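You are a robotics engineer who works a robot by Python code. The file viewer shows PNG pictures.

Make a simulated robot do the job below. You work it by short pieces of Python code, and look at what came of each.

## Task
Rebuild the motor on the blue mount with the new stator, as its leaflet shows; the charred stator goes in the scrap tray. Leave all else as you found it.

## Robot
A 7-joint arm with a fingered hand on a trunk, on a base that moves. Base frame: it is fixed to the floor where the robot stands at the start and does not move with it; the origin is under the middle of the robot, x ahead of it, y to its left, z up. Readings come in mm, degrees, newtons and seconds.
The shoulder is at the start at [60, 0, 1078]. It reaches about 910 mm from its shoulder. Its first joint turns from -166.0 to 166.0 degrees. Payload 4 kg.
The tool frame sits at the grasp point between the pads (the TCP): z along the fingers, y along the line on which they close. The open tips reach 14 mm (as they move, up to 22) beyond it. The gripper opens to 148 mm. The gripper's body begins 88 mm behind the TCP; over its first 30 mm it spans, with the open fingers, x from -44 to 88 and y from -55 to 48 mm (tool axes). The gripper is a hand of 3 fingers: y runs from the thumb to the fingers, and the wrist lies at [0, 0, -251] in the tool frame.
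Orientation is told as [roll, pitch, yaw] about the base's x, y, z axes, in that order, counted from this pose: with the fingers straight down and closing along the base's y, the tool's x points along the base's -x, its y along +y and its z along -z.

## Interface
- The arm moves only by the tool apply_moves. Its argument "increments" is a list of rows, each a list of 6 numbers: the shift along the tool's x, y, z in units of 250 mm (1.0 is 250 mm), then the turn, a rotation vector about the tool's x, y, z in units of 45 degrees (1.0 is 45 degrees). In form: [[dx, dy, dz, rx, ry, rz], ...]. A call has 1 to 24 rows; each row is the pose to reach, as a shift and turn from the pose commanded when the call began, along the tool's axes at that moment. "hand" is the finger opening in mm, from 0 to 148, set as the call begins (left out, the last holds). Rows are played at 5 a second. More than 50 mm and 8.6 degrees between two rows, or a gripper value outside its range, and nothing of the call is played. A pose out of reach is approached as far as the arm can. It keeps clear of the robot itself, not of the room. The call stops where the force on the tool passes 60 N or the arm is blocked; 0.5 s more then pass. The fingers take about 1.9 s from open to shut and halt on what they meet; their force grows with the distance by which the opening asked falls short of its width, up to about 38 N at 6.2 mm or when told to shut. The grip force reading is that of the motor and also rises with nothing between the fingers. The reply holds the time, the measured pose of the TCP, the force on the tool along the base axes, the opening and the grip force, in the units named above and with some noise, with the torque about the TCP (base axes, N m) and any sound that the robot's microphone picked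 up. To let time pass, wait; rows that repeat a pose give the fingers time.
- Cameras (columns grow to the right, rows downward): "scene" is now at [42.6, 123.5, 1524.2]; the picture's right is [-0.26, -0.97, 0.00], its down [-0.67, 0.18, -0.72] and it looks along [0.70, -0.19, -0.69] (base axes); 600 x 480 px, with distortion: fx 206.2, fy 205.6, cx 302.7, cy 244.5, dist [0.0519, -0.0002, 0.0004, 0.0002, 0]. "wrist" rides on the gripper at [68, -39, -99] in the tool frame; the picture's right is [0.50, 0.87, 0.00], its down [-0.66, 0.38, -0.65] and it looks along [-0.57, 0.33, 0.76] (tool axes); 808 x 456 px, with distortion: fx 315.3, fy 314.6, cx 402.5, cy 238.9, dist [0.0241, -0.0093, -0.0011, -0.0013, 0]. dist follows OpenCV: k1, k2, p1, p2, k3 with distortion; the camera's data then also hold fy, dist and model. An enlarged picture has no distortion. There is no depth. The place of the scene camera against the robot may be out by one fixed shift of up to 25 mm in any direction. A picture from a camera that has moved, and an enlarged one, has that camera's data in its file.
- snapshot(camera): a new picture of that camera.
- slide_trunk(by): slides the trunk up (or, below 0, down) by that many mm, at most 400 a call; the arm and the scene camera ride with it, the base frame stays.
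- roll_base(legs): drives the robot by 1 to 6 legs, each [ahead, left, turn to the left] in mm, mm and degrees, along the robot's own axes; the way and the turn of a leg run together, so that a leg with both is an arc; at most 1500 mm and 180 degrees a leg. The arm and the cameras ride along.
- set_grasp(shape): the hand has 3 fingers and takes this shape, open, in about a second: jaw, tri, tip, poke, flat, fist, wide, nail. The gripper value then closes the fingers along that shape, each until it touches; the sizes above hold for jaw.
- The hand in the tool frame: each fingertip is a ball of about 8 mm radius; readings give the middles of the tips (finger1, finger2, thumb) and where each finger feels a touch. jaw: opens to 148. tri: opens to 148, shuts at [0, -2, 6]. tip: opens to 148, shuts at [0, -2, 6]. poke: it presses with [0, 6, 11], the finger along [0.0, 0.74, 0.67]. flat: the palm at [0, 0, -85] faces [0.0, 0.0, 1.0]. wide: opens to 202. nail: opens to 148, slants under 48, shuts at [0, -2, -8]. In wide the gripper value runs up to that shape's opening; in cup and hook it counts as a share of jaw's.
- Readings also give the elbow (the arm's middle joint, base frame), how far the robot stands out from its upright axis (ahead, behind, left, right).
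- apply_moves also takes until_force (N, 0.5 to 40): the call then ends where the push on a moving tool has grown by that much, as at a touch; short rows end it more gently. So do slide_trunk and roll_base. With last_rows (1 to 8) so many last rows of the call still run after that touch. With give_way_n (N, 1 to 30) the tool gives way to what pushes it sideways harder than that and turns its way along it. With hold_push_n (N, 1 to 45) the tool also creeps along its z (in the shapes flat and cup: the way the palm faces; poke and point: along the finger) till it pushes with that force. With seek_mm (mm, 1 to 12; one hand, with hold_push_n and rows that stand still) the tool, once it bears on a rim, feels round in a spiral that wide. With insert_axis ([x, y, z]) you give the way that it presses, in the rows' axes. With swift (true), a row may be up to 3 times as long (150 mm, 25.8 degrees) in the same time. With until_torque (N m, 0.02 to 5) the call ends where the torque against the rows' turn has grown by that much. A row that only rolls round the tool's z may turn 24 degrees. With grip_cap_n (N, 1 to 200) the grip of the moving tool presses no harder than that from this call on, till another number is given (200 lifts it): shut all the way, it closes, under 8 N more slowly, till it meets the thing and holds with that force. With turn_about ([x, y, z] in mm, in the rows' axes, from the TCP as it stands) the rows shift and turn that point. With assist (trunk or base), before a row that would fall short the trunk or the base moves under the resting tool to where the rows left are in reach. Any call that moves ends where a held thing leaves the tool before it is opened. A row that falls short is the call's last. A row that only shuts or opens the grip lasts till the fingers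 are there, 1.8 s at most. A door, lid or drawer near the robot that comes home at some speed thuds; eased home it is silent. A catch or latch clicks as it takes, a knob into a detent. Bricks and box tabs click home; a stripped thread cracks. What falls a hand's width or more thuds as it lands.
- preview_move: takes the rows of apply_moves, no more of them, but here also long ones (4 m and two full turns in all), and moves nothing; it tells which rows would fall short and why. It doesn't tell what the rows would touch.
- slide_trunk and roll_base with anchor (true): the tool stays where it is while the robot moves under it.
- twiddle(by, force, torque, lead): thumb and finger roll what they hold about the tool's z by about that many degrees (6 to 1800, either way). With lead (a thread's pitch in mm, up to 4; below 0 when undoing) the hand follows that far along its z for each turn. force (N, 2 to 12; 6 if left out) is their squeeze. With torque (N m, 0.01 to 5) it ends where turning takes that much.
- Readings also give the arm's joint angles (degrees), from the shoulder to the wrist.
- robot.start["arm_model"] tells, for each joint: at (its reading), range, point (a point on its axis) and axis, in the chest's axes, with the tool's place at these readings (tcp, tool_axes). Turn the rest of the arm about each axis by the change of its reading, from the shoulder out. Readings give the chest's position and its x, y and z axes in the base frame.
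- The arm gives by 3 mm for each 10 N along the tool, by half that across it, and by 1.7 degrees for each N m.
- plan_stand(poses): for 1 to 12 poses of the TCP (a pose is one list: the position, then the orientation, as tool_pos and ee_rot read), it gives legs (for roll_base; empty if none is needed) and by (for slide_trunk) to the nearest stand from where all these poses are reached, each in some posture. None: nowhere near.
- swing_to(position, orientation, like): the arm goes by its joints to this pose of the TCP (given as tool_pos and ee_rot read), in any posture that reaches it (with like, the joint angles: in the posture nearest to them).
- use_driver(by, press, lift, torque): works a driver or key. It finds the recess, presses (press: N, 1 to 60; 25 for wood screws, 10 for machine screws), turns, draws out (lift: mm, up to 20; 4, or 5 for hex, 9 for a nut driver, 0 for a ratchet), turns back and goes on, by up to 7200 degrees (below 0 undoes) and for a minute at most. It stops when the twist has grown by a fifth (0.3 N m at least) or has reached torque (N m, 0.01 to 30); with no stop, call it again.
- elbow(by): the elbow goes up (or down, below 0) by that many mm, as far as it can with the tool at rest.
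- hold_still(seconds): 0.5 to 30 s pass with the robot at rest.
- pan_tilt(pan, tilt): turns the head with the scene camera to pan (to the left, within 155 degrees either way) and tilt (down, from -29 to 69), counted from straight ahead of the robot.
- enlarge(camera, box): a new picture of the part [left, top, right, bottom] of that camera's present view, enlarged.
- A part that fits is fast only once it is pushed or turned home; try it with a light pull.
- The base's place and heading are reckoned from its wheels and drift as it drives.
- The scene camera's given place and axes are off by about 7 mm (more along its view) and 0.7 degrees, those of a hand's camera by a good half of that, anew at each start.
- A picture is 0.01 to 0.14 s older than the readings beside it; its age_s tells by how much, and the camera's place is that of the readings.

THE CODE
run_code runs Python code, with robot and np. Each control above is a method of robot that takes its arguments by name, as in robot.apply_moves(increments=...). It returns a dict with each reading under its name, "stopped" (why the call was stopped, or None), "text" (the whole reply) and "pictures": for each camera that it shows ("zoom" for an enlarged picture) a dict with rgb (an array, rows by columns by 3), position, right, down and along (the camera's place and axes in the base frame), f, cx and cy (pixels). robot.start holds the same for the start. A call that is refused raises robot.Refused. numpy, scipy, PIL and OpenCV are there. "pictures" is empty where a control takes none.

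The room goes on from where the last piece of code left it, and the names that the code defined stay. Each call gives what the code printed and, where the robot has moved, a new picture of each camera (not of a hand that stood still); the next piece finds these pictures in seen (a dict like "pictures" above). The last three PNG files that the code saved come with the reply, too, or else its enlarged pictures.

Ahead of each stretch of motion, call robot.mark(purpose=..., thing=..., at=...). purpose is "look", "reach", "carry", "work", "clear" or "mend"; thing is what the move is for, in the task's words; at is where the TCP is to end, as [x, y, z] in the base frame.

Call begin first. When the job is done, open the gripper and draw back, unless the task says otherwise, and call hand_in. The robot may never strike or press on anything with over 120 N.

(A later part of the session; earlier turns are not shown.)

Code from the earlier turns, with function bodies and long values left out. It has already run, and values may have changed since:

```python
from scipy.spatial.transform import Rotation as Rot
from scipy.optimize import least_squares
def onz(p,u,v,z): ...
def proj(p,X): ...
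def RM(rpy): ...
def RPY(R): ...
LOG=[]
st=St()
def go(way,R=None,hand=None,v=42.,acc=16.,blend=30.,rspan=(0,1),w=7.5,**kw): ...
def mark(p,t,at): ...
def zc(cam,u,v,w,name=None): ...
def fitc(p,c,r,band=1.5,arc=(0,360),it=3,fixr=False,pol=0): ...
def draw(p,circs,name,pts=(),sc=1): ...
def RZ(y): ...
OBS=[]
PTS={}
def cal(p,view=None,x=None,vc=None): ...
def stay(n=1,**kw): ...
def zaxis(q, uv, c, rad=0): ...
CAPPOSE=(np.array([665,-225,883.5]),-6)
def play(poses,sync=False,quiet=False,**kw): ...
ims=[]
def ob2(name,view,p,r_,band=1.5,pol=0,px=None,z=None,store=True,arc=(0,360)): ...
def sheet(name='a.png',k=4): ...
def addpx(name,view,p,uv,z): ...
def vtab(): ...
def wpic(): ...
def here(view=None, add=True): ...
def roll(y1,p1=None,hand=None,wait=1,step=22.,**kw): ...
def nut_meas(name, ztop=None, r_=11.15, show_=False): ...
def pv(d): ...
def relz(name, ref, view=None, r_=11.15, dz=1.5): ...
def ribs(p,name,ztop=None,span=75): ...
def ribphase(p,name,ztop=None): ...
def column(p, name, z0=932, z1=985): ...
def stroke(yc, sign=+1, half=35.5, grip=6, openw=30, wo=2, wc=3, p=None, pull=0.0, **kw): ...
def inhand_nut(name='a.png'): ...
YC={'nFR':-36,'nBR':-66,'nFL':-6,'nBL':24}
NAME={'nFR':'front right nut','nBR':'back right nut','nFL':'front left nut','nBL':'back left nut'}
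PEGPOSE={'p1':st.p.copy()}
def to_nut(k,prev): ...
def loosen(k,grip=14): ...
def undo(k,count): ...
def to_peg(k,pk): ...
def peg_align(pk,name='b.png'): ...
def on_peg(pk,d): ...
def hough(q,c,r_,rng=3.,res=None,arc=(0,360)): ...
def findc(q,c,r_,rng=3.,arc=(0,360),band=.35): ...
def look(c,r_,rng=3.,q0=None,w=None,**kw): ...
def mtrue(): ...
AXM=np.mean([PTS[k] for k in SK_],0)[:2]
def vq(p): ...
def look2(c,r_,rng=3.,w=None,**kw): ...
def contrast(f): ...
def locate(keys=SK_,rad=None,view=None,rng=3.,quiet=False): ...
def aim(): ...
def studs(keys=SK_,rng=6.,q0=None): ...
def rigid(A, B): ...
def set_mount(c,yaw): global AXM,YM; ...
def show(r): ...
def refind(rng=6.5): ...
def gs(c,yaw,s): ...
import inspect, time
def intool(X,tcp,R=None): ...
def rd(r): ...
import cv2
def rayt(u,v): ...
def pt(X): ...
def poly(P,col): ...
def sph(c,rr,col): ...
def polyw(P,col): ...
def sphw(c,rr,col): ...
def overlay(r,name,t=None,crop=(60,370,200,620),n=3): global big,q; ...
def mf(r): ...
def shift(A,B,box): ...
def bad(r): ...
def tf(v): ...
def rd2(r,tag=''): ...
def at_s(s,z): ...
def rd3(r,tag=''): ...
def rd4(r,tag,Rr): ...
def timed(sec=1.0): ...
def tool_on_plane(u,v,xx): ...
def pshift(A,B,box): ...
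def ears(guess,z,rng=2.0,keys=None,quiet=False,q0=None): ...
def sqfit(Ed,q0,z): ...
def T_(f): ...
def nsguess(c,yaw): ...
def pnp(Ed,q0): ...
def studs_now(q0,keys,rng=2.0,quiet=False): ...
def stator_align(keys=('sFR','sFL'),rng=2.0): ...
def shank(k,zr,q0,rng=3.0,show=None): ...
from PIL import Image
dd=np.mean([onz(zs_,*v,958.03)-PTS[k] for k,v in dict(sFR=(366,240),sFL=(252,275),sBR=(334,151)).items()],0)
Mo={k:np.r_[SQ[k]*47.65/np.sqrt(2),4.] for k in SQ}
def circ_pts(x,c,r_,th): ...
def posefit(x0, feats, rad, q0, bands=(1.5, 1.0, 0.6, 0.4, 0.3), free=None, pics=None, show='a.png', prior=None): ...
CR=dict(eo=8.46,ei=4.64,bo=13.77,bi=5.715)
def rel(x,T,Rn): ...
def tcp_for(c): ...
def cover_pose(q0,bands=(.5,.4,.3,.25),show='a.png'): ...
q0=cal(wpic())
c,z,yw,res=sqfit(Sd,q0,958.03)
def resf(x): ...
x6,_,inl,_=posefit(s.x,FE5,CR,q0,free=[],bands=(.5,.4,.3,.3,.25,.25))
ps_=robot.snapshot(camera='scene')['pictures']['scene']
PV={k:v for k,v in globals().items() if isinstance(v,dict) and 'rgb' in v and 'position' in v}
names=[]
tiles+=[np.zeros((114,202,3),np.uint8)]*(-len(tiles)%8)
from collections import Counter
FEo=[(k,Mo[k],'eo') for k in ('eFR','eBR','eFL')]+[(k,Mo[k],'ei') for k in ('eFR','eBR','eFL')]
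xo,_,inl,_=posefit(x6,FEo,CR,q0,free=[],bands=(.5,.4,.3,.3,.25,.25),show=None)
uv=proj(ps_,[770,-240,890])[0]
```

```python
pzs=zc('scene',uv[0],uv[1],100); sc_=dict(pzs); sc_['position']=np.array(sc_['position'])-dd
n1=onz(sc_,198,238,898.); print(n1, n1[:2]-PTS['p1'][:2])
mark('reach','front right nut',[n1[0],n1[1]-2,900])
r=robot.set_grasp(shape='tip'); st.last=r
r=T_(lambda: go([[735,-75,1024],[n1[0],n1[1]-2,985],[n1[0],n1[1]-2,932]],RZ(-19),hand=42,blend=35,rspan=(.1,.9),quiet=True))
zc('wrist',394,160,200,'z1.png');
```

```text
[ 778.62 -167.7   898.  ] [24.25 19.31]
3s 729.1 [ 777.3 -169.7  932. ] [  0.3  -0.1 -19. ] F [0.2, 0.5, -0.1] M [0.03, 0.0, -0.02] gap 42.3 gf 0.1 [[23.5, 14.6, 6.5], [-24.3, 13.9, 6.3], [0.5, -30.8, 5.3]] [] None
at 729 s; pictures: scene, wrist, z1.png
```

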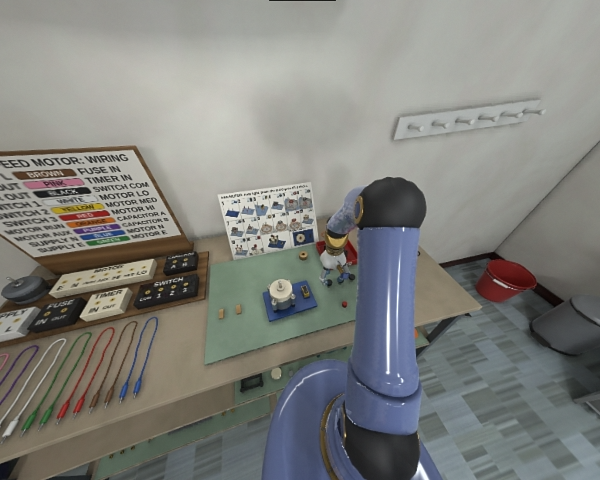

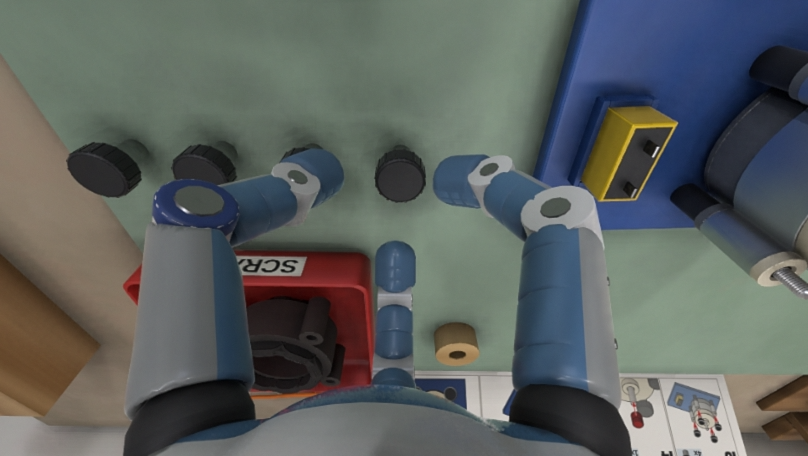

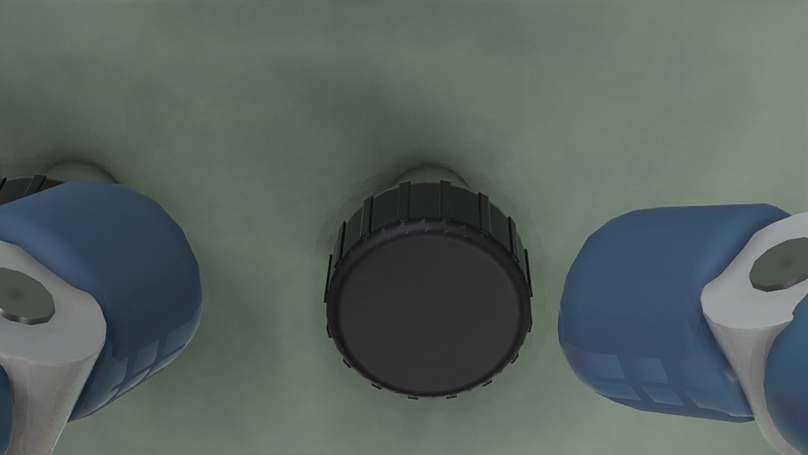

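```python
q0=cal(wpic()); T=q0['position']-RM(st.last['ee_rot'])@mtrue(); print('T',T)
def nut_top(c,q0,rng=2.0):
    uv=proj(q0,np.array(c,float))[0]; q=cal(zc('wrist',uv[0],uv[1],135)); q['position']=q0['position']
    f=fitc(q,np.array(c,float),11.15,band=rng,fixr=True,pol=-1); f=fitc(q,f['c'],11.15,band=.6,pol=-1)
    o=q['position']; X=o+(f['c']-o)*11.15/f['r']
    im=draw(q,[(X,11.15),(X-[0,0,31],6.2)],None); u,v=proj(q,X-[0,0,10])[0]; ims.append(cv2.resize(cv2.getRectSubPix(im,(440,440),(float(u),float(np.clip(v,220,235)))),(260,260)))
    return f['c'],X,f['inl']
ims.clear()
qz=cal(zc('wrist',394,160,200))
c=onz(qz,429,314,897.5); print(c); print(nut_top(c,q0))
c4=onz(q0,101,173,897.5); print(c4); print(nut_top(c4,q0))
sheet('a.png')
```

```text
T [ 777.24 -169.36  931.65]
[ 777.91 -166.31  897.5 ]
(array([ 778.3 , -166.24,  897.5 ]), array([ 777.07, -166.47,  899.6 ]), 119)
[ 802.75 -312.05  897.5 ]
(array([ 803.75, -312.96,  897.5 ]), array([ 802.34, -311.25,  899.34]), 44)
at 729 s; pictures: a.png
```

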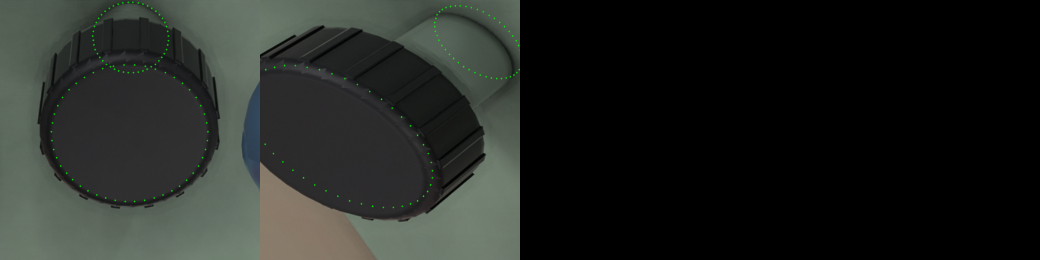

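```python
def pick_nut(X,T,ztcp=899.3):
    tgt_=np.r_[(np.array(X[:2])-(st.R@[0.5,1.7,0])[:2]),ztcp]; cmd=st.p+(tgt_-T)
    r=go([np.r_[cmd[:2],st.p[2]-10],cmd],v=14,acc=10,blend=8,quiet=True); rd(r)
    q0=cal(wpic()); T2=q0['position']-RM(st.last['ee_rot'])@mtrue(); ims.clear()
    c,X2,inl=nut_top(T2+st.R@[0.5,1.7,1.5],q0,2.5); off=RM(st.last['ee_rot']).T@(X2-T2); print('nut in tool',np.round(off,2),inl); sheet('a.png')
    return off
off=pick_nut([778.0,-166.3],T)
```

```text
730.2 [ 779.1 -169.   899.2] [  0.3  -0.1 -19. ] F [1.2, 0.3, -0.4] M [0.03, -0.01, 0.02] gap 41.4 gf 0.1 [[24.7, 15.4, 6.1], [-24.8, 15.0, 6.3], [-0.3, -29.0, 5.9]] [] None
nut in tool [2.11 0.99 0.61] 115
at 730 s; pictures: scene, wrist, a.png
```

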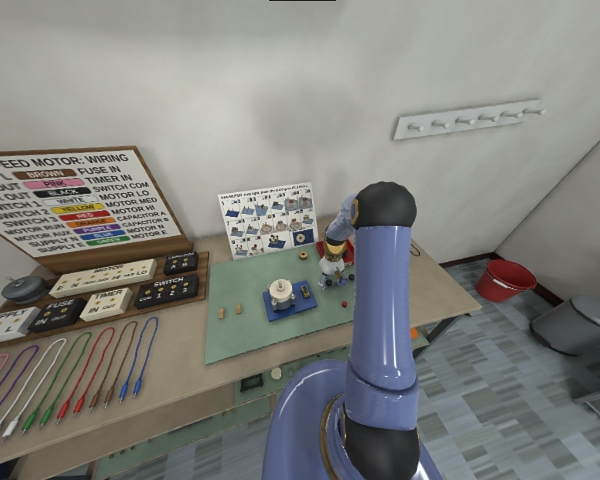

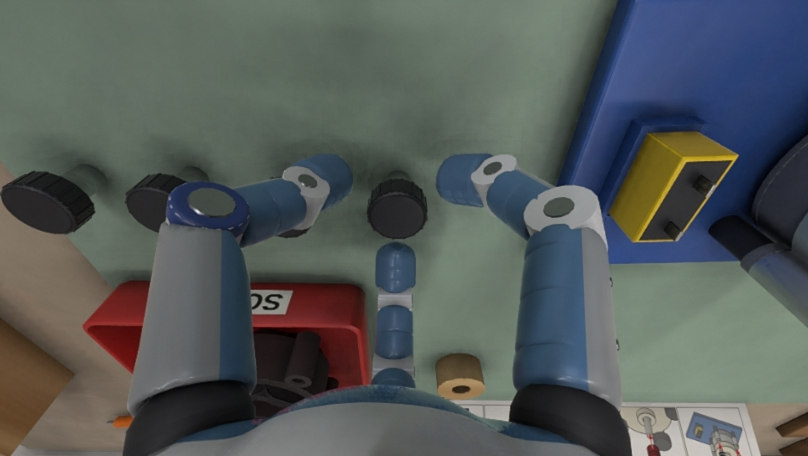

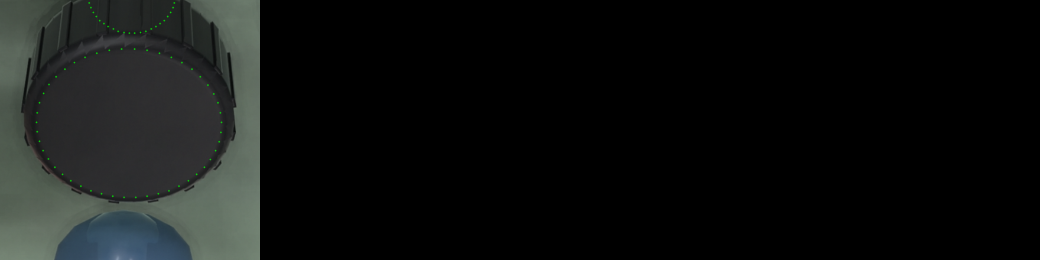

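```python
def close_lift(off,k,n=6):
    p=st.p+st.R@np.array([(off[0]-.5)*.75,(off[1]-1.7)*.75,0])
    r=play([(p,st.R)]*n,hand=0,grip_cap_n=6,quiet=True); rd(r)
    if r['gripper_force']<4.5: r=stay(2,hand=0,grip_cap_n=6,quiet=True); rd(r)
    mark('carry',NAME[k],np.r_[PTS[k][:2],982])
    r=play([(p+[0,0,z],st.R) for z in (2,6,12,20)],quiet=True); rd(r)
    return r
def nut_inhand(name='a.png'):
    q0=cal(wpic()); Rn=RM(st.last['ee_rot']); T2=q0['position']-Rn@mtrue(); ims.clear()
    c,X2,inl=nut_top(T2+Rn@[0.5,1.7,1.2],q0,2.5); ims.clear(); off=Rn.T@(X2-T2); print('nut in tool',np.round(off,2),inl)
    q=cal(zc('wrist',394,190,135)); q['position']=q0['position']
    draw(q,[(X2,11.15),(X2+Rn@[0,0,31],6.2)],name)
    return off,X2,q0,q
r=close_lift(off,'nFR'); off,X2,q0,q=nut_inhand()
```

```text
731.7 [ 778.6 -167.5  898.4] [  0.3  -0.2 -19. ] F [-0.1, -0.5, 0.6] M [0.03, 0.01, 0.01] gap 21.6 gf 4.4 [[18.7, 10.0, 6.8], [-16.1, 10.4, 6.6], [0.0, -18.1, 6.2]] ['mean force: [0.37, -0.3, 0.42]', 'touch: [[12.0, 7.2, 4.7], [-10.7, 7.1, 5.2], [-0.6, -12.2, 5.6]]'] None
732.2 [ 778.6 -167.5  898.4] [  0.3  -0.2 -19. ] F [0.0, -0.3, -0.3] M [-0.03, 0.0, 0.03] gap 21.6 gf 4.3 [[18.7, 10.0, 6.8], [-16.1, 10.4, 6.6], [0.0, -18.1, 6.2]] ['mean force: [0.77, -0.57, 0.13]', 'touch: [[11.5, 6.7, 5.1], [-10.4, 7.7, 6.1], [-0.4, -12.0, 6.1]]'] None
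733.5 [ 780.  -170.   918.2] [  0.3  -0.2 -19. ] F [0.0, 0.2, -0.2] M [0.01, -0.03, -0.01] gap 21.7 gf 4.2 [[18.7, 10.0, 6.8], [-16.1, 10.4, 6.6], [0.0, -18.1, 6.2]] ['touch: [[12.8, 6.6, 5.0], [-10.3, 7.7, 6.1], [0.1, -11.4, 5.3]]'] None
nut in tool [ 2.59  0.99 -1.78] 102
at 733 s; pictures: scene, wrist, a.png
```

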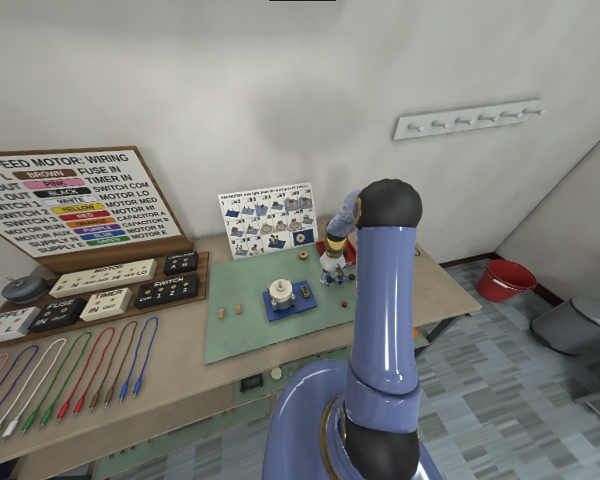

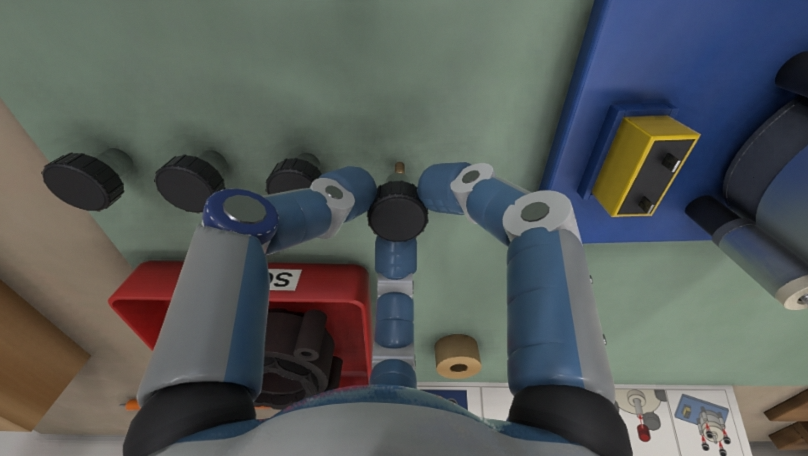

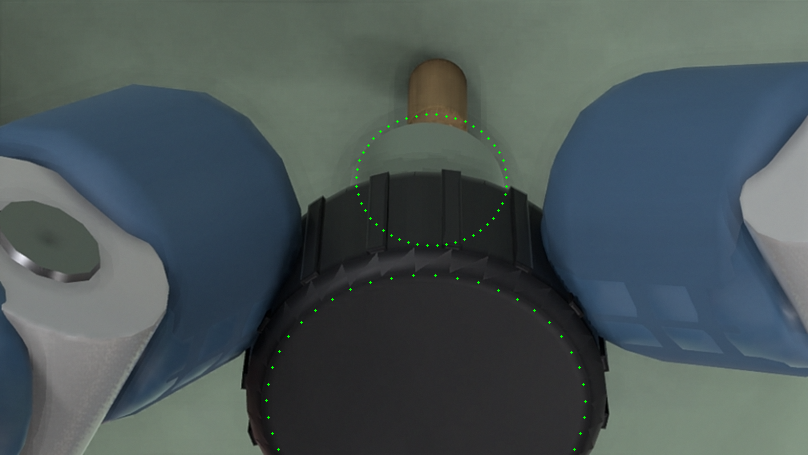

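```python
def tipc(r=None):
    F=np.array((r or st.last)['fingertips'])[:,:2]; A=2*(F[1:]-F[0]); b=(F[1:]**2).sum(1)-(F[0]**2).sum(); return np.linalg.solve(A,b)
def nut_geo(name='a.png'):
    # head top (on its ray, nearest to the middle of the three tips) and the shank's lower end, in the tool frame
    q0=cal(wpic()); Rn=RM(st.last['ee_rot']); T2=q0['position']-Rn@mtrue(); ims.clear(); c2=tipc()
    c,X2,inl=nut_top(T2+Rn@np.r_[c2,0.8],q0,2.5); ims.clear(); o=mtrue(); d=Rn.T@(X2-T2)-o
    t=((c2-o[:2])@d[:2])/(d[:2]@d[:2]); top=o+d*t
    print('tips',np.round(c2,2),'by radius',np.round(o+d,2),'top',np.round(top,2),inl)
    q=cal(zc('wrist',394,175,135)); q['position']=q0['position']
    draw(q,[(T2+Rn@(top+[0,0,31]),6.2),(T2+Rn@top,11.15)],name)
    return top,q0,q,T2,Rn
top,q0,q,T2,Rn=nut_geo('b.png')
YCn={k:v+(YM-9.13) for k,v in YC.items()}; HALF=35.8
def over_stud(k,top,z=1003.):
    Rk=RZ(YCn[k]+HALF); t=np.r_[PTS[k][:2]-(Rk@np.r_[top[:2],0])[:2],z]; p=st.p.copy()
    h=1012 if k in('nFR','nBR') else 1045
    way=[[p[0],p[1],h-25],[(p[0]+t[0])/2,(p[1]+t[1])/2-10,h],[t[0],t[1],h+6],t]
    return go(way,Rk,blend=35,rspan=(.1,.9),quiet=True)
r=T_(lambda: over_stud('nFR',top))
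top,q0,q,T2,Rn=nut_geo('a.png')
```

```text
tips [1.2  1.37] by radius [ 2.64  0.94 -1.88] top [1.35 1.65 0.06] 107
3s 735.8 [ 697.   -19.4 1002.3] [0.2 0.1 4.1] F [-1.0, 0.2, -0.5] M [0.01, 0.02, 0.01] gap 21.5 gf 4.8 [[18.3, 10.0, 5.1], [-16.4, 10.1, 5.7], [0.0, -18.1, 6.2]] ['touch: [[12.6, 7.4, 5.5], [-9.2, 7.2, 6.6], [-0.3, -11.7, 6.0]]'] None
tips [0.92 1.31] by radius [ 1.59  1.02 -1.18] top [ 0.96  1.37 -0.23] 119
at 736 s; pictures: scene, wrist, b.png, a.png
```

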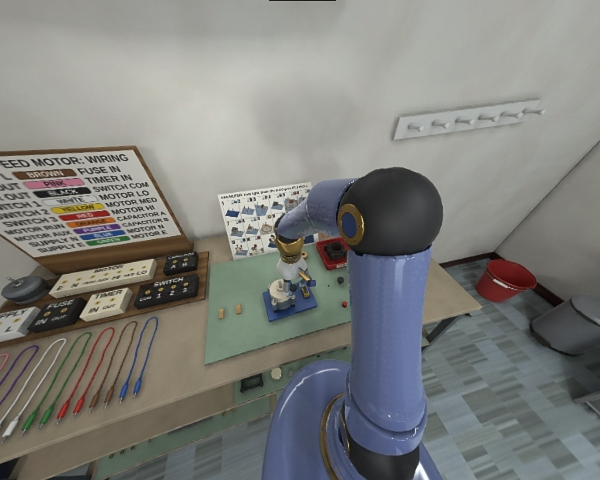

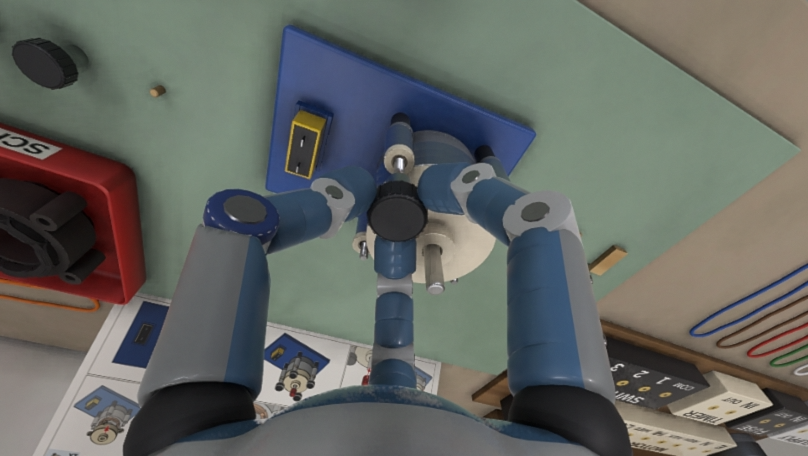

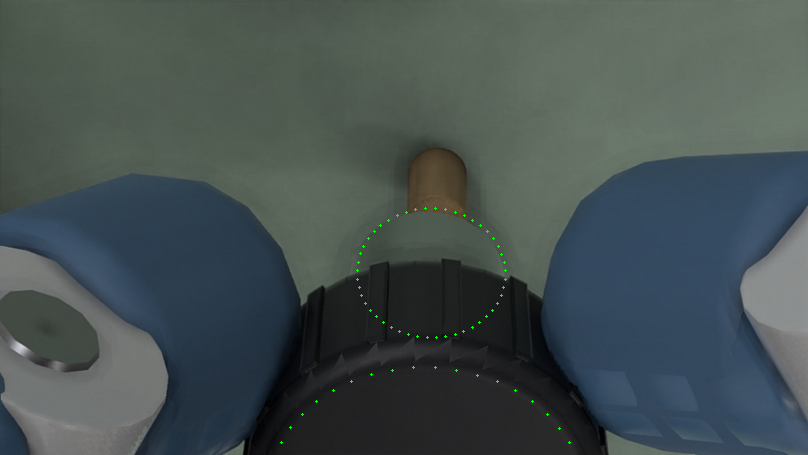

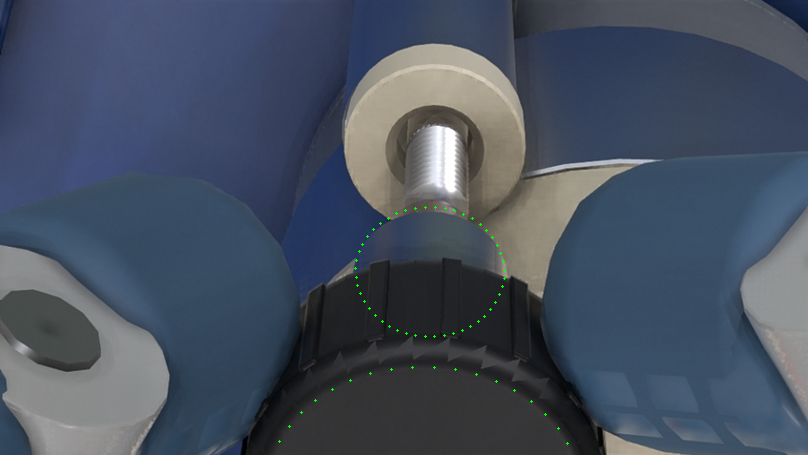

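```python
COFF=np.array([-.28,-.6]); 
def earpt(k): return np.r_[PTS['s'+k[1:]][:2]+COFF,946.0]
def locate2(feats,rng=2.0,quiet=False,show='b.png'):
    q0=cal(wpic()); o=q0['position']; F={}; ims.clear()
    for nm,X,r_,sg in feats:
        f=look(np.array(X,float),r_,rng,q0=q0)
        if f is None: continue
        ct=contrast(f); ok=f['inl']>70 and abs(f['r']-r_)<.08*r_ and ct>12
        if not quiet: print(' ',nm,np.round((f['c']-X)[:2],2),'r %.2f'%f['r'],f['inl'],'ct %.0f'%ct,ok)
        if ok: F[nm]=(f['c'],np.array(X,float),sg)
    if show and ims: sheet(show,5)
    def res(x):
        out=[x[:3]/1.0,x[3:]/.08];Rv=Rot.from_rotvec(np.radians(x[3:])).as_matrix()
        for c,X,sg in F.values():
            d=Rv@(c-o);P=o+x[:3];out.append(((P+d*(X[2]-P[2])/d[2])-X)[:2]/sg)
        return np.concatenate(out)
    s=least_squares(res,np.zeros(6)); Rv=Rot.from_rotvec(np.radians(s.x[3:])).as_matrix()
    Rn=Rv@RM(st.last['ee_rot']); T=o+s.x[:3]-Rn@mtrue()
    print(' shift',np.round(s.x,2),'cost %.1f'%(2*s.cost),'T',np.round(T,2),'cmd',np.round(st.p,2),'read',st.last['tool_pos'])
    return T,Rn,s.x,q0
def feats_for(k,others):
    return [('ear',earpt(k),4.64,.3),('shaft',np.r_[AXM,1001.3],3.22,.5)]+[(s,PTS[s],1.96,.12) for s in others]
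T,Rn,sh_,q0=locate2(feats_for('nFR',['sBR']))
B=T+Rn@(top+[0,0,31]); print('nut end',B,'stud',PTS['sFR'],'d',PTS['sFR'][:2]-B[:2])
ims.clear(); print(shank('sFR',(948,955),q0)); print(sh_[:2]@shank('sFR',(948,955),q0)[0]); sheet('c.png')
```

```text
ear [1.85 1.37] r 4.62 86 ct 15 True
  shaft [2.01 1.75] r 3.32 67 ct 14 False
  sBR [-2.1  -0.75] r 2.04 70 ct 29 False
 shift [-1.28 -0.97 -0.82 -0.02  0.03 -0.  ] cost 3.7 T [ 695.99  -20.48 1001.68] cmd [ 696.95  -18.4  1003.  ] read [697.0, -19.4, 1002.3]
nut end [694.87 -19.09 970.91] stud [695.49 -16.85 958.03] d [0.62 2.24]
(array([-0.56,  0.83]), np.float64(-2.1500000000000172), np.float64(8.583800315856934))
-0.09658153099512835
at 736 s; pictures: b.png, c.png
```

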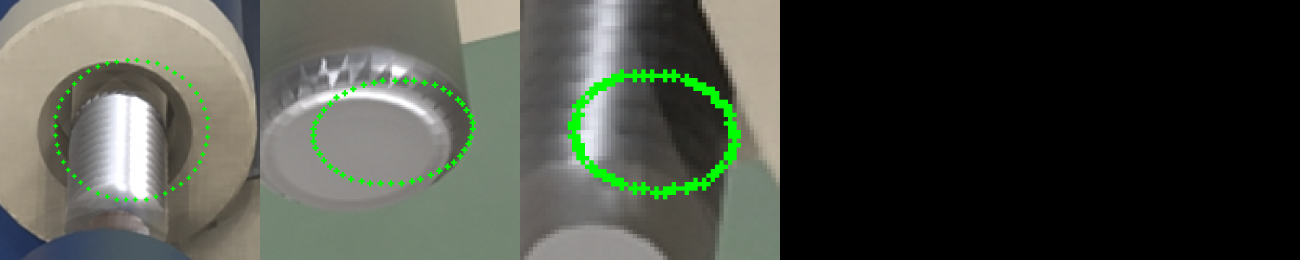

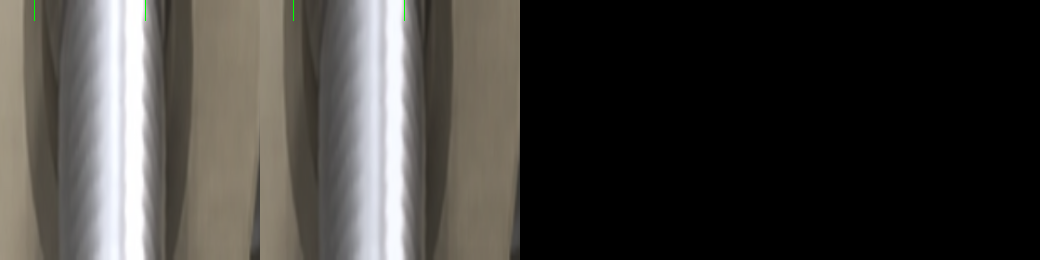

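```python
T,Rn,sh_,q0=locate2(feats_for('nFR',['sBR']),rng=5.0)
B=T+Rn@(top+[0,0,31]); print('nut end',B,'stud',PTS['sFR'],'d',PTS['sFR'][:2]-B[:2])
```

```text
  ear [2.56 0.62] r 4.66 108 ct 81 True
  shaft [3.77 1.11] r 3.33 120 ct 27 True
  sBR [3.26 0.66] r 1.98 120 ct 80 True
 shift [-1.86 -0.1  -1.34 -0.02  0.03  0.02] cost 7.0 T [ 695.39  -19.57 1001.15] cmd [ 696.95  -18.4  1003.  ] read [697.0, -19.4, 1002.3]
nut end [694.26 -18.18 970.38] stud [695.49 -16.85 958.03] d [1.23 1.33]
at 736 s; pictures: b.png
```

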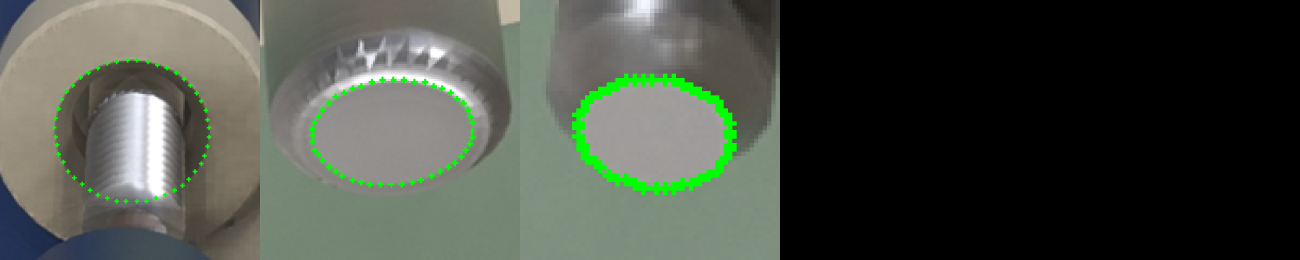

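```python
d=PTS['sFR'][:2]-B[:2]; t=st.p+np.r_[d,0]
zs=[1000,997,994.5,992,990,988,986,984,982.5,981,980]
r=T_(lambda: play([(np.array([t[0],t[1],z]),st.R) for z in zs],quiet=True,until_force=2.5))
top,q0,q,T2,Rn=nut_geo('a.png')
```

```text
13s 738.9 [699.3 -18.2 979. ] [0.2 0.1 4.1] F [-0.6, -0.8, 1.6] M [-0.02, 0.0, 0.02] gap 21.8 gf 4.9 [[17.0, 10.1, 4.6], [-16.4, 10.1, 5.7], [0.0, -18.1, 6.2]] ['touch: [[11.7, 6.0, 4.6], [-9.8, 6.2, 6.6], [-0.1, -12.4, 6.8]]'] stopped in row 11: the force on the tool changed by as much as was asked; the commanded pose now lies on the row's line, as far along as the tool got
tips [0.3  0.94] by radius [ 1.29  1.26 -1.09] top [ 0.65  1.6  -0.14] 120
at 739 s; pictures: scene, wrist, a.png
```

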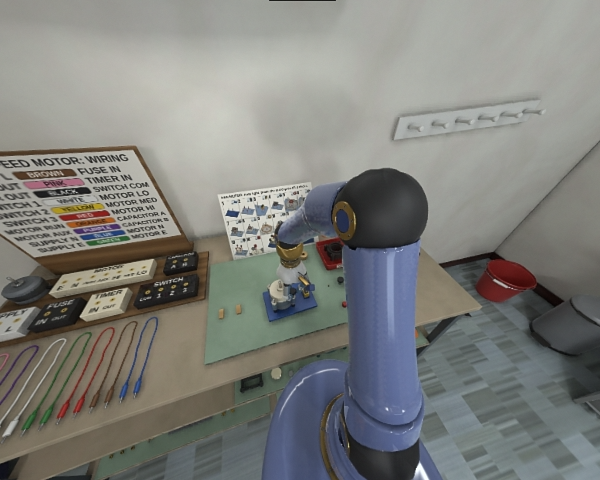

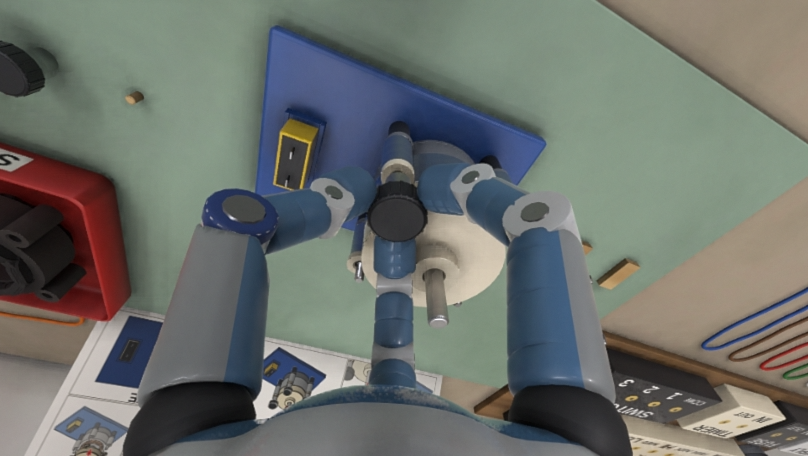

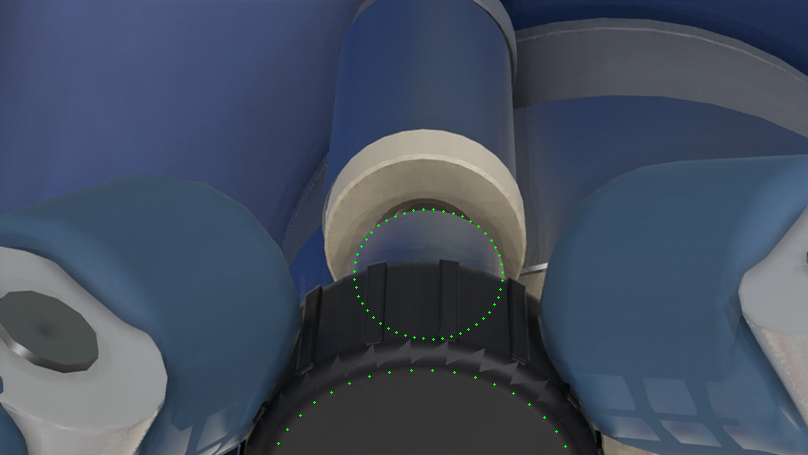

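```python
T,Rn,sh_,q0=locate2([('shaft',np.r_[AXM,1001.3],3.3,.4),('sBR',PTS['sBR'],1.96,.12)],rng=5.0)
print('nut top',T+Rn@top)
k='nFR'; mark('work',NAME[k],np.r_[PTS[k][:2],979])
def first_stroke(k,top):
    c=st.p+st.R@np.r_[top[:2],0]; y0=RPY(st.R)[2]; y1=YCn[k]-HALF; n=9; ps=[]
    for i in range(1,n+1):
        Ri=RZ(y0+(y1-y0)*i/n); ps.append((c-Ri@np.r_[top[:2],0]-[0,0,.4*i/n],Ri))
    return play(ps,quiet=True,until_torque=.25)
r=T_(lambda: first_stroke(k,top)); print(r.get('heard'))
top,q0,q,T2,Rn=nut_geo('a.png')
```

```text
shaft [ 0.57 -1.53] r 3.32 106 ct 14 True
  sBR [ 0.02 -1.22] r 1.95 118 ct 49 True
 shift [-0.47  0.99  0.3   0.   -0.02  0.02] cost 3.2 T [696.99 -18.05 979.18] cmd [698.18 -17.07 980.  ] read [699.3, -18.2, 979.0]
nut top [696.22 -16.5  979.33]
14s 741.0 [696.6 -18.1 980.2] [  0.   -0.2 -67.9] F [-0.4, -3.9, 0.0] M [-0.03, 0.02, 0.01] gap 21.0 gf 6.1 [[17.0, 10.1, 4.6], [-16.4, 10.1, 5.7], [0.0, -18.1, 6.2]] ['touch: [[11.9, 7.4, 4.7], [-10.8, 7.4, 6.0], [-0.5, -12.2, 6.7]]'] None
None
tips [0.3  0.94] by radius [ 1.78  0.56 -1.69] top [0.47 1.25 0.25] 113
at 741 s; pictures: scene, wrist, b.png, a.png
```

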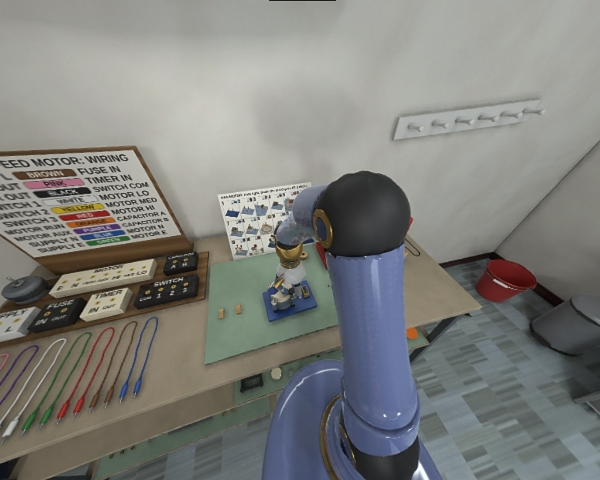

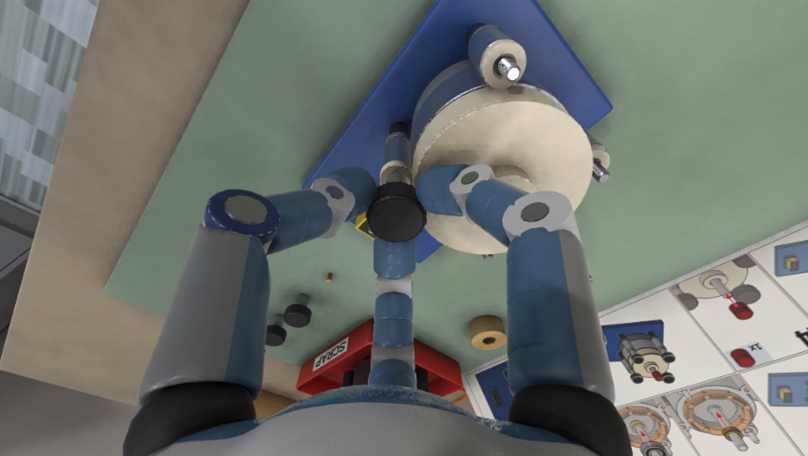

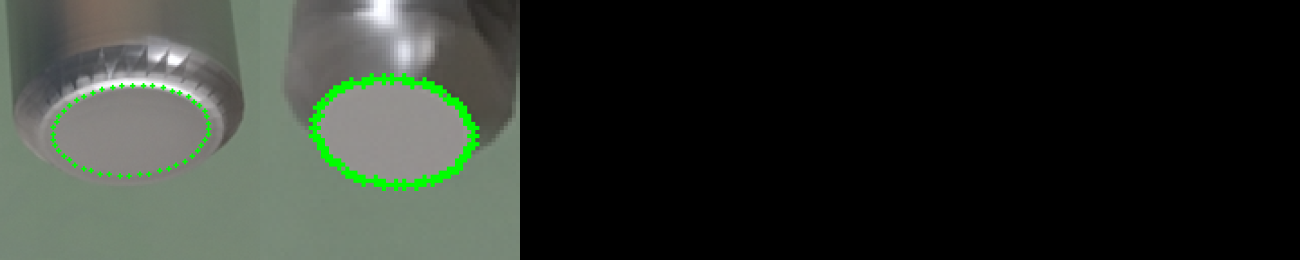

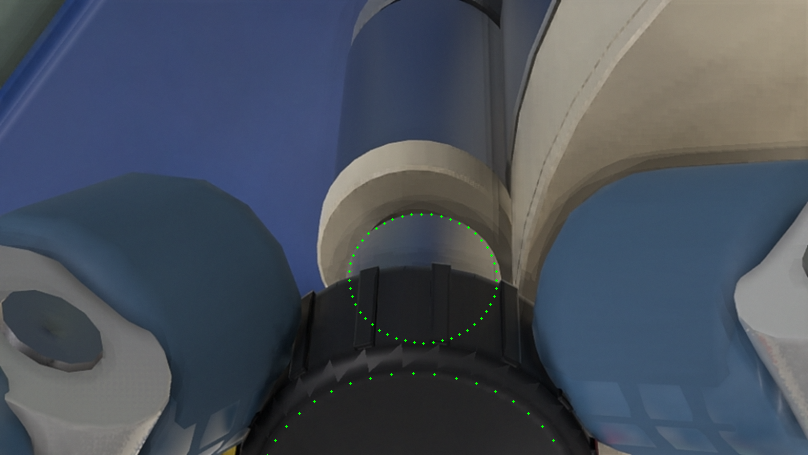

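```python
def nut_z(k,feats,rng=5.0,ztop=None,quiet=True):
    T,Rn,x,q0=locate2(feats,rng=rng,quiet=quiet,show=None)
    Tq=q0['position']-RM(st.last['ee_rot'])@mtrue(); ims.clear()
    g=np.r_[PTS[k][:2]-x[:2],(ztop or T[2]-1)-x[2]]
    c,X2,inl=nut_top(g,q0,2.5); ims.clear()
    d=Rot.from_rotvec(np.radians(x[3:])).apply(c-q0['position']); o=q0['position']+x[:3]
    t=((PTS[k][:2]-o[:2])@d[:2])/(d[:2]@d[:2]); P=o+d*t
    print(' nut top z %.2f'%P[2],'miss',np.round(P[:2]-PTS[k][:2],2),'by radius',np.round(X2+x[:3],2),inl)
    return P[2],T
SF=lambda *ks:[(s,PTS[s],1.96,.12) for s in ks]
zt,T=nut_z('nFR',SF('sFL','sBL'),quiet=False)
for L_ in LOG:
    if L_.get('moment') is not None and abs(L_['moment'][2])>.09 and L_['finger_gap']<30: print(L_['clock'],L_['tool_pos'],L_['ee_rot'][2],L_['moment'],L_['contact_force'],L_['gripper_force'],L_['stopped'])
```

```text
sFL [ 2.88 -0.84] r 1.97 120 ct 274 True
  sBL [ 3.1  -2.13] r 1.96 115 ct 78 True
 shift [-2.8   1.05 -0.    0.02  0.02  0.27] cost 55.0 T [693.98 -17.86 979.63] cmd [696.18 -16.73 979.6 ] read [696.6, -18.1, 980.2]
 nut top z 978.97 miss [-0.29 -0.35] by radius [693.6  -16.36 981.38] 113
at 741 s; pictures: 1641_zoom.png, 1642_zoom.png, 1643_zoom.png
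```

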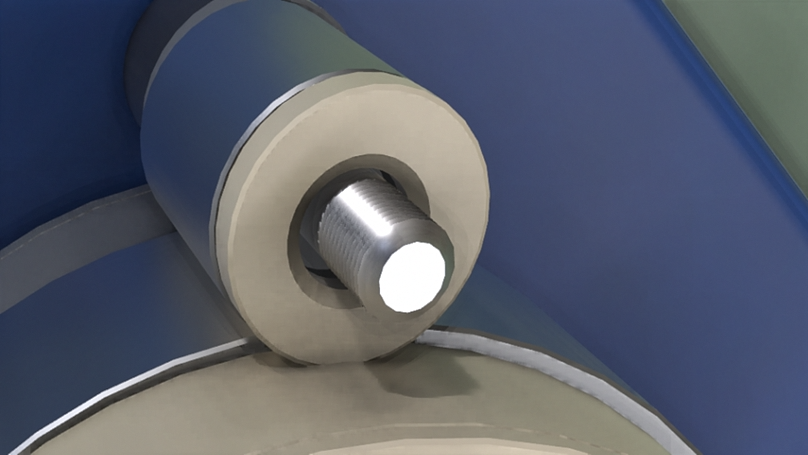

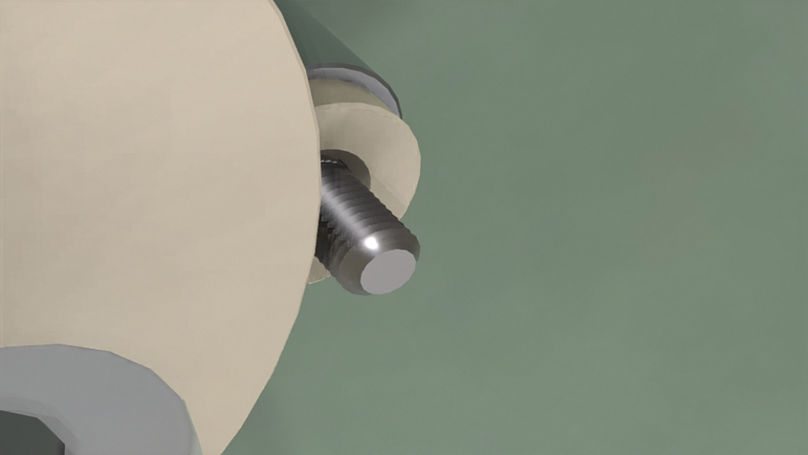

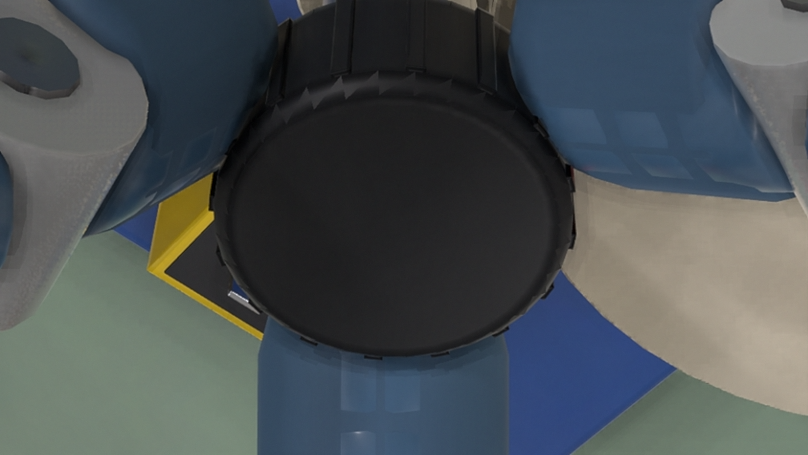

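```python
NT={'nFR':1}; PC={'nFR':np.array([696.9,-16.8,980.])}
def run_down(k,count,z=None,tq=.12,grip=6):
    for _ in range(count):
        p=PC[k].copy()
        if z is not None: p[2]=z
        NT[k]+=1; print(NT[k],end=' ')
        r=stroke(YCn[k],sign=-1,half=HALF,grip=grip,p=p,until_torque=tq)
        if r['stopped'] or r['moment'][2]>tq*.7: return r,True
    return r,False
t0=time.time(); r,tight=run_down('nFR',4); print(time.time()-t0)
zt,T=nut_z('nFR',SF('sFL','sBL'),quiet=False); zc('wrist',394,175,135,'a.png');
```

```text
2 t=745.3 z 980.0 [697.3, -17.2, 979.9] yaw -67.8 F0 [-0.2 -0.6 -0.6] F [0.1, -1.0, 0.3]  Mz 0.03 gap 21.4  
3 t=749.6 z 980.0 [696.0, -16.7, 978.3] yaw -67.8 F0 [-0.2 -0.1 -0.2] F [0.5, 1.6, -0.2]  Mz 0.0 gap 23.8  
4 t=753.6 z 980.0 [697.3, -18.0, 978.9] yaw -67.6 F0 [-0.4 -0.5 -1. ] F [0.5, -0.5, -0.5]  Mz 0.05 gap 22.1  
5 t=757.9 z 980.0 [696.9, -16.7, 980.8] yaw -67.9 F0 [ 0.5 -0.1  0.7] F [0.3, -0.9, 0.1]  Mz 0.05 gap 20.1  
83.7080020904541
  sFL [ 0.87 -0.41] r 1.97 120 ct 275 True
  sBL [ 0.83 -0.85] r 1.96 115 ct 89 True
 shift [-0.92  0.45  0.2   0.01  0.01  0.09] cost 5.8 T [694.84 -16.21 979.37] cmd [696.9 -16.8 980. ] read [696.9, -16.7, 980.8]
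 nut top z 979.13 miss [-0.14 -0.16] by radius [694.42 -16.39 980.61] 108
at 758 s; pictures: scene, wrist, a.png
```

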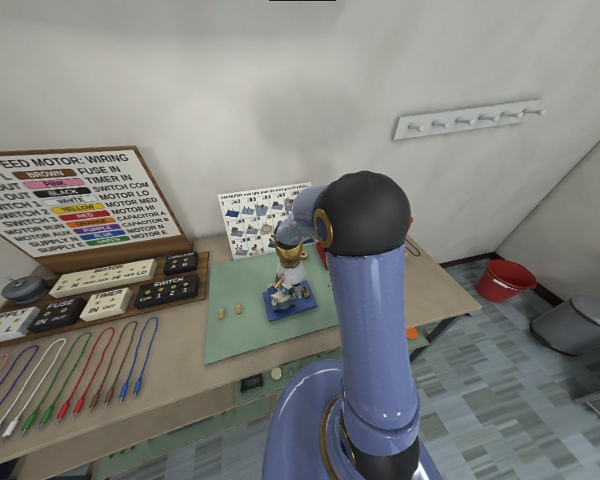

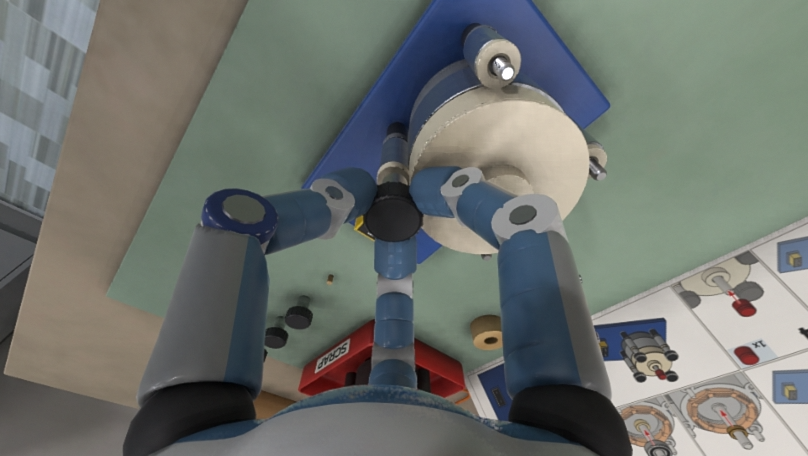

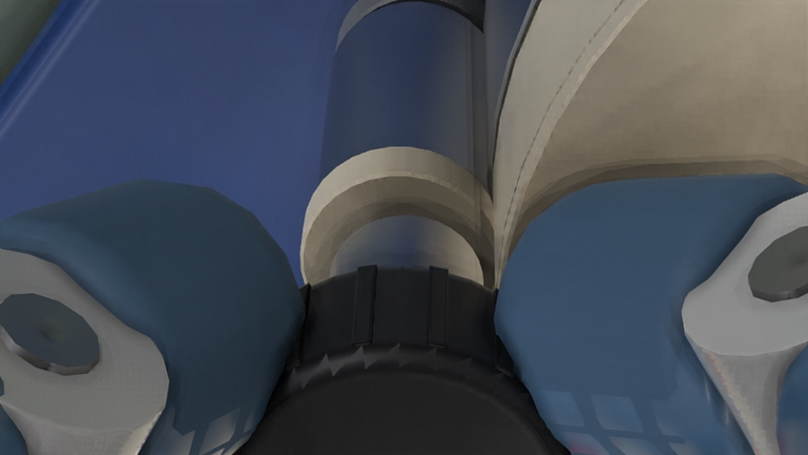

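```python
def gap_pic(name='a.png'):
    p=zc('wrist',394,175,135); Image.fromarray(p['rgb']).save(name); return p
def gap_mm(k,q=None):
    # height of the nut's lower end over the cover's ear, from the near edges of both
    q=cal(zc('wrist',394,175,135)) if q is None else q
    I=q['rgb'].astype(float); o=q['position']; Rn=RM(st.last['ee_rot']); T=o-Rn@mtrue()
    return q
PC['nFR']=np.array([697.2,-17.0,980.])
t0=time.time(); r,tight=run_down('nFR',6); print(time.time()-t0,tight)
gap_pic();
```

```text
6 t=762.1 z 980.0 [698.2, -17.5, 980.1] yaw -67.6 F0 [0.7 0.7 0.3] F [0.3, -1.0, 1.0]  Mz 0.01 gap 17.8  
7 t=766.2 z 980.0 [697.5, -17.6, 979.5] yaw -67.8 F0 [-0.6  0.1  0.1] F [-0.5, -3.0, -0.2]  Mz 0.03 gap 21.1  
8 t=770.4 z 980.0 [697.3, -17.2, 979.8] yaw -67.7 F0 [0.  0.1 0.1] F [-0.3, -0.4, -0.1]  Mz 0.02 gap 23.0  
9 t=774.4 z 980.0 [697.2, -17.7, 979.1] yaw -67.6 F0 [-1.1  0.6 -0.1] F [-0.8, -0.6, -0.1]  Mz 0.04 gap 22.7  
10 t=778.4 z 980.0 [696.6, -18.1, 979.4] yaw -67.7 F0 [-0.1 -0.6  0. ] F [0.2, -1.1, 0.0]  Mz 0.04 gap 19.4  
11 t=782.5 z 980.0 [696.2, -17.9, 979.4] yaw -67.6 F0 [-0.4  0.2 -0.5] F [-0.1, -0.8, 0.0]  Mz 0.01 gap 22.8  
146.6371555328369 False
at 783 s; pictures: scene, wrist, a.png
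```

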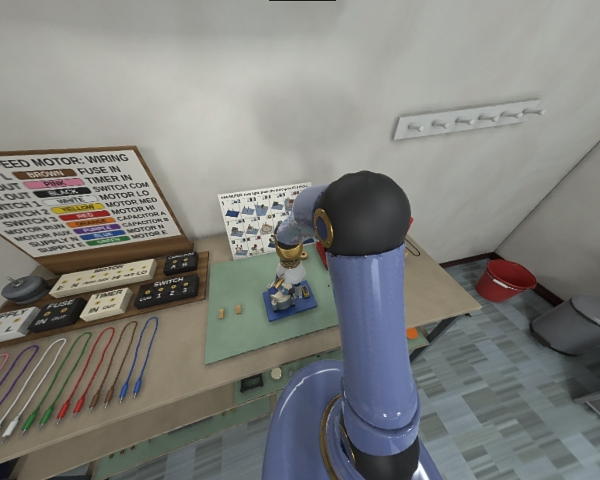

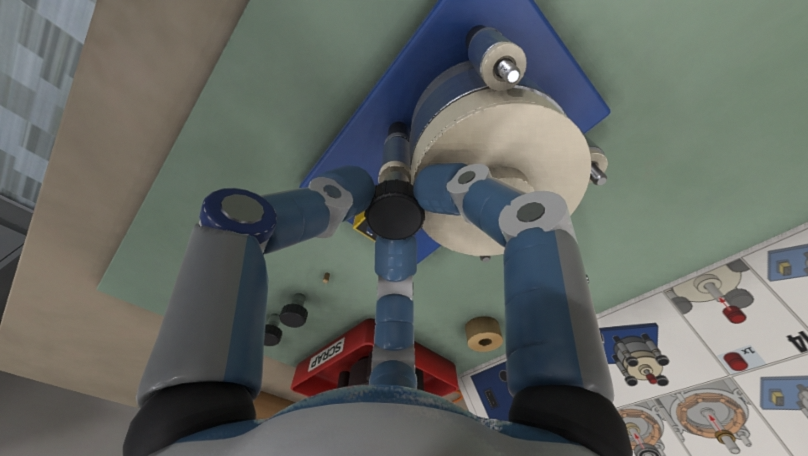

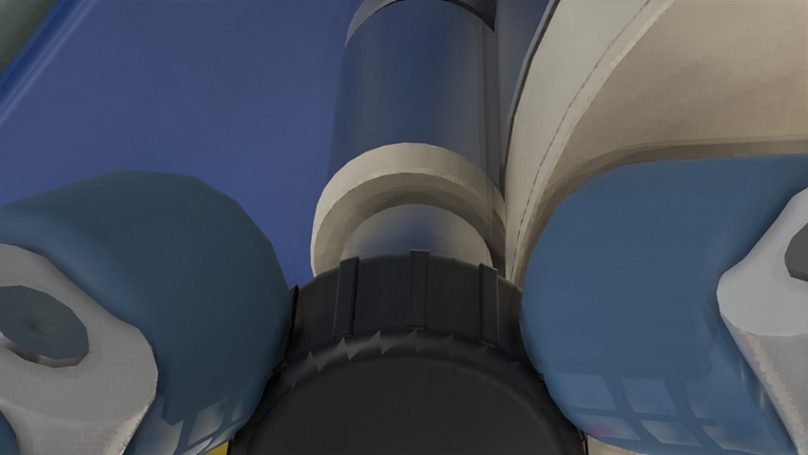

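```python
PC['nFR']=np.array([697.1,-17.2,979.6])
t0=time.time(); r,tight=run_down('nFR',7); print(time.time()-t0,tight)
gap_pic();
```

```text
12 t=786.7 z 979.6 [696.5, -17.8, 979.9] yaw -67.5 F0 [ 0.4  0.  -0.9] F [-0.6, 0.3, 0.2]  Mz -0.01 gap 19.7  
13 t=790.6 z 979.6 [697.3, -19.3, 977.6] yaw -67.5 F0 [0.3 0.1 0.4] F [0.5, 0.0, 0.6]  Mz -0.01 gap 19.5  
14 t=794.7 z 979.6 [696.7, -18.6, 979.2] yaw -67.6 F0 [ 0.  -0.3  0.1] F [-0.2, 0.2, -0.3]  Mz 0.03 gap 19.7  
15 t=799.0 z 979.6 [696.7, -18.4, 979.5] yaw -67.6 F0 [0.4 0.1 1.2] F [-0.1, -0.8, 0.4]  Mz 0.02 gap 14.7  
16 t=803.2 z 979.6 [695.7, -17.8, 980.0] yaw -67.6 F0 [-0.8  0.1  0. ] F [0.4, 0.1, -0.6]  Mz 0.04 gap 19.4  
17 t=807.3 z 979.6 [695.7, -18.3, 980.0] yaw -67.6 F0 [-0.2  0.2 -0.2] F [0.3, -0.9, -0.1]  Mz 0.01 gap 20.7  
18 t=811.5 z 979.6 [696.6, -18.3, 979.6] yaw -67.5 F0 [ 0.9 -0.1  0.3] F [0.0, -0.7, 0.5]  Mz 0.04 gap 21.3  
203.8617467880249 False
at 812 s; pictures: scene, wrist, a.png
```

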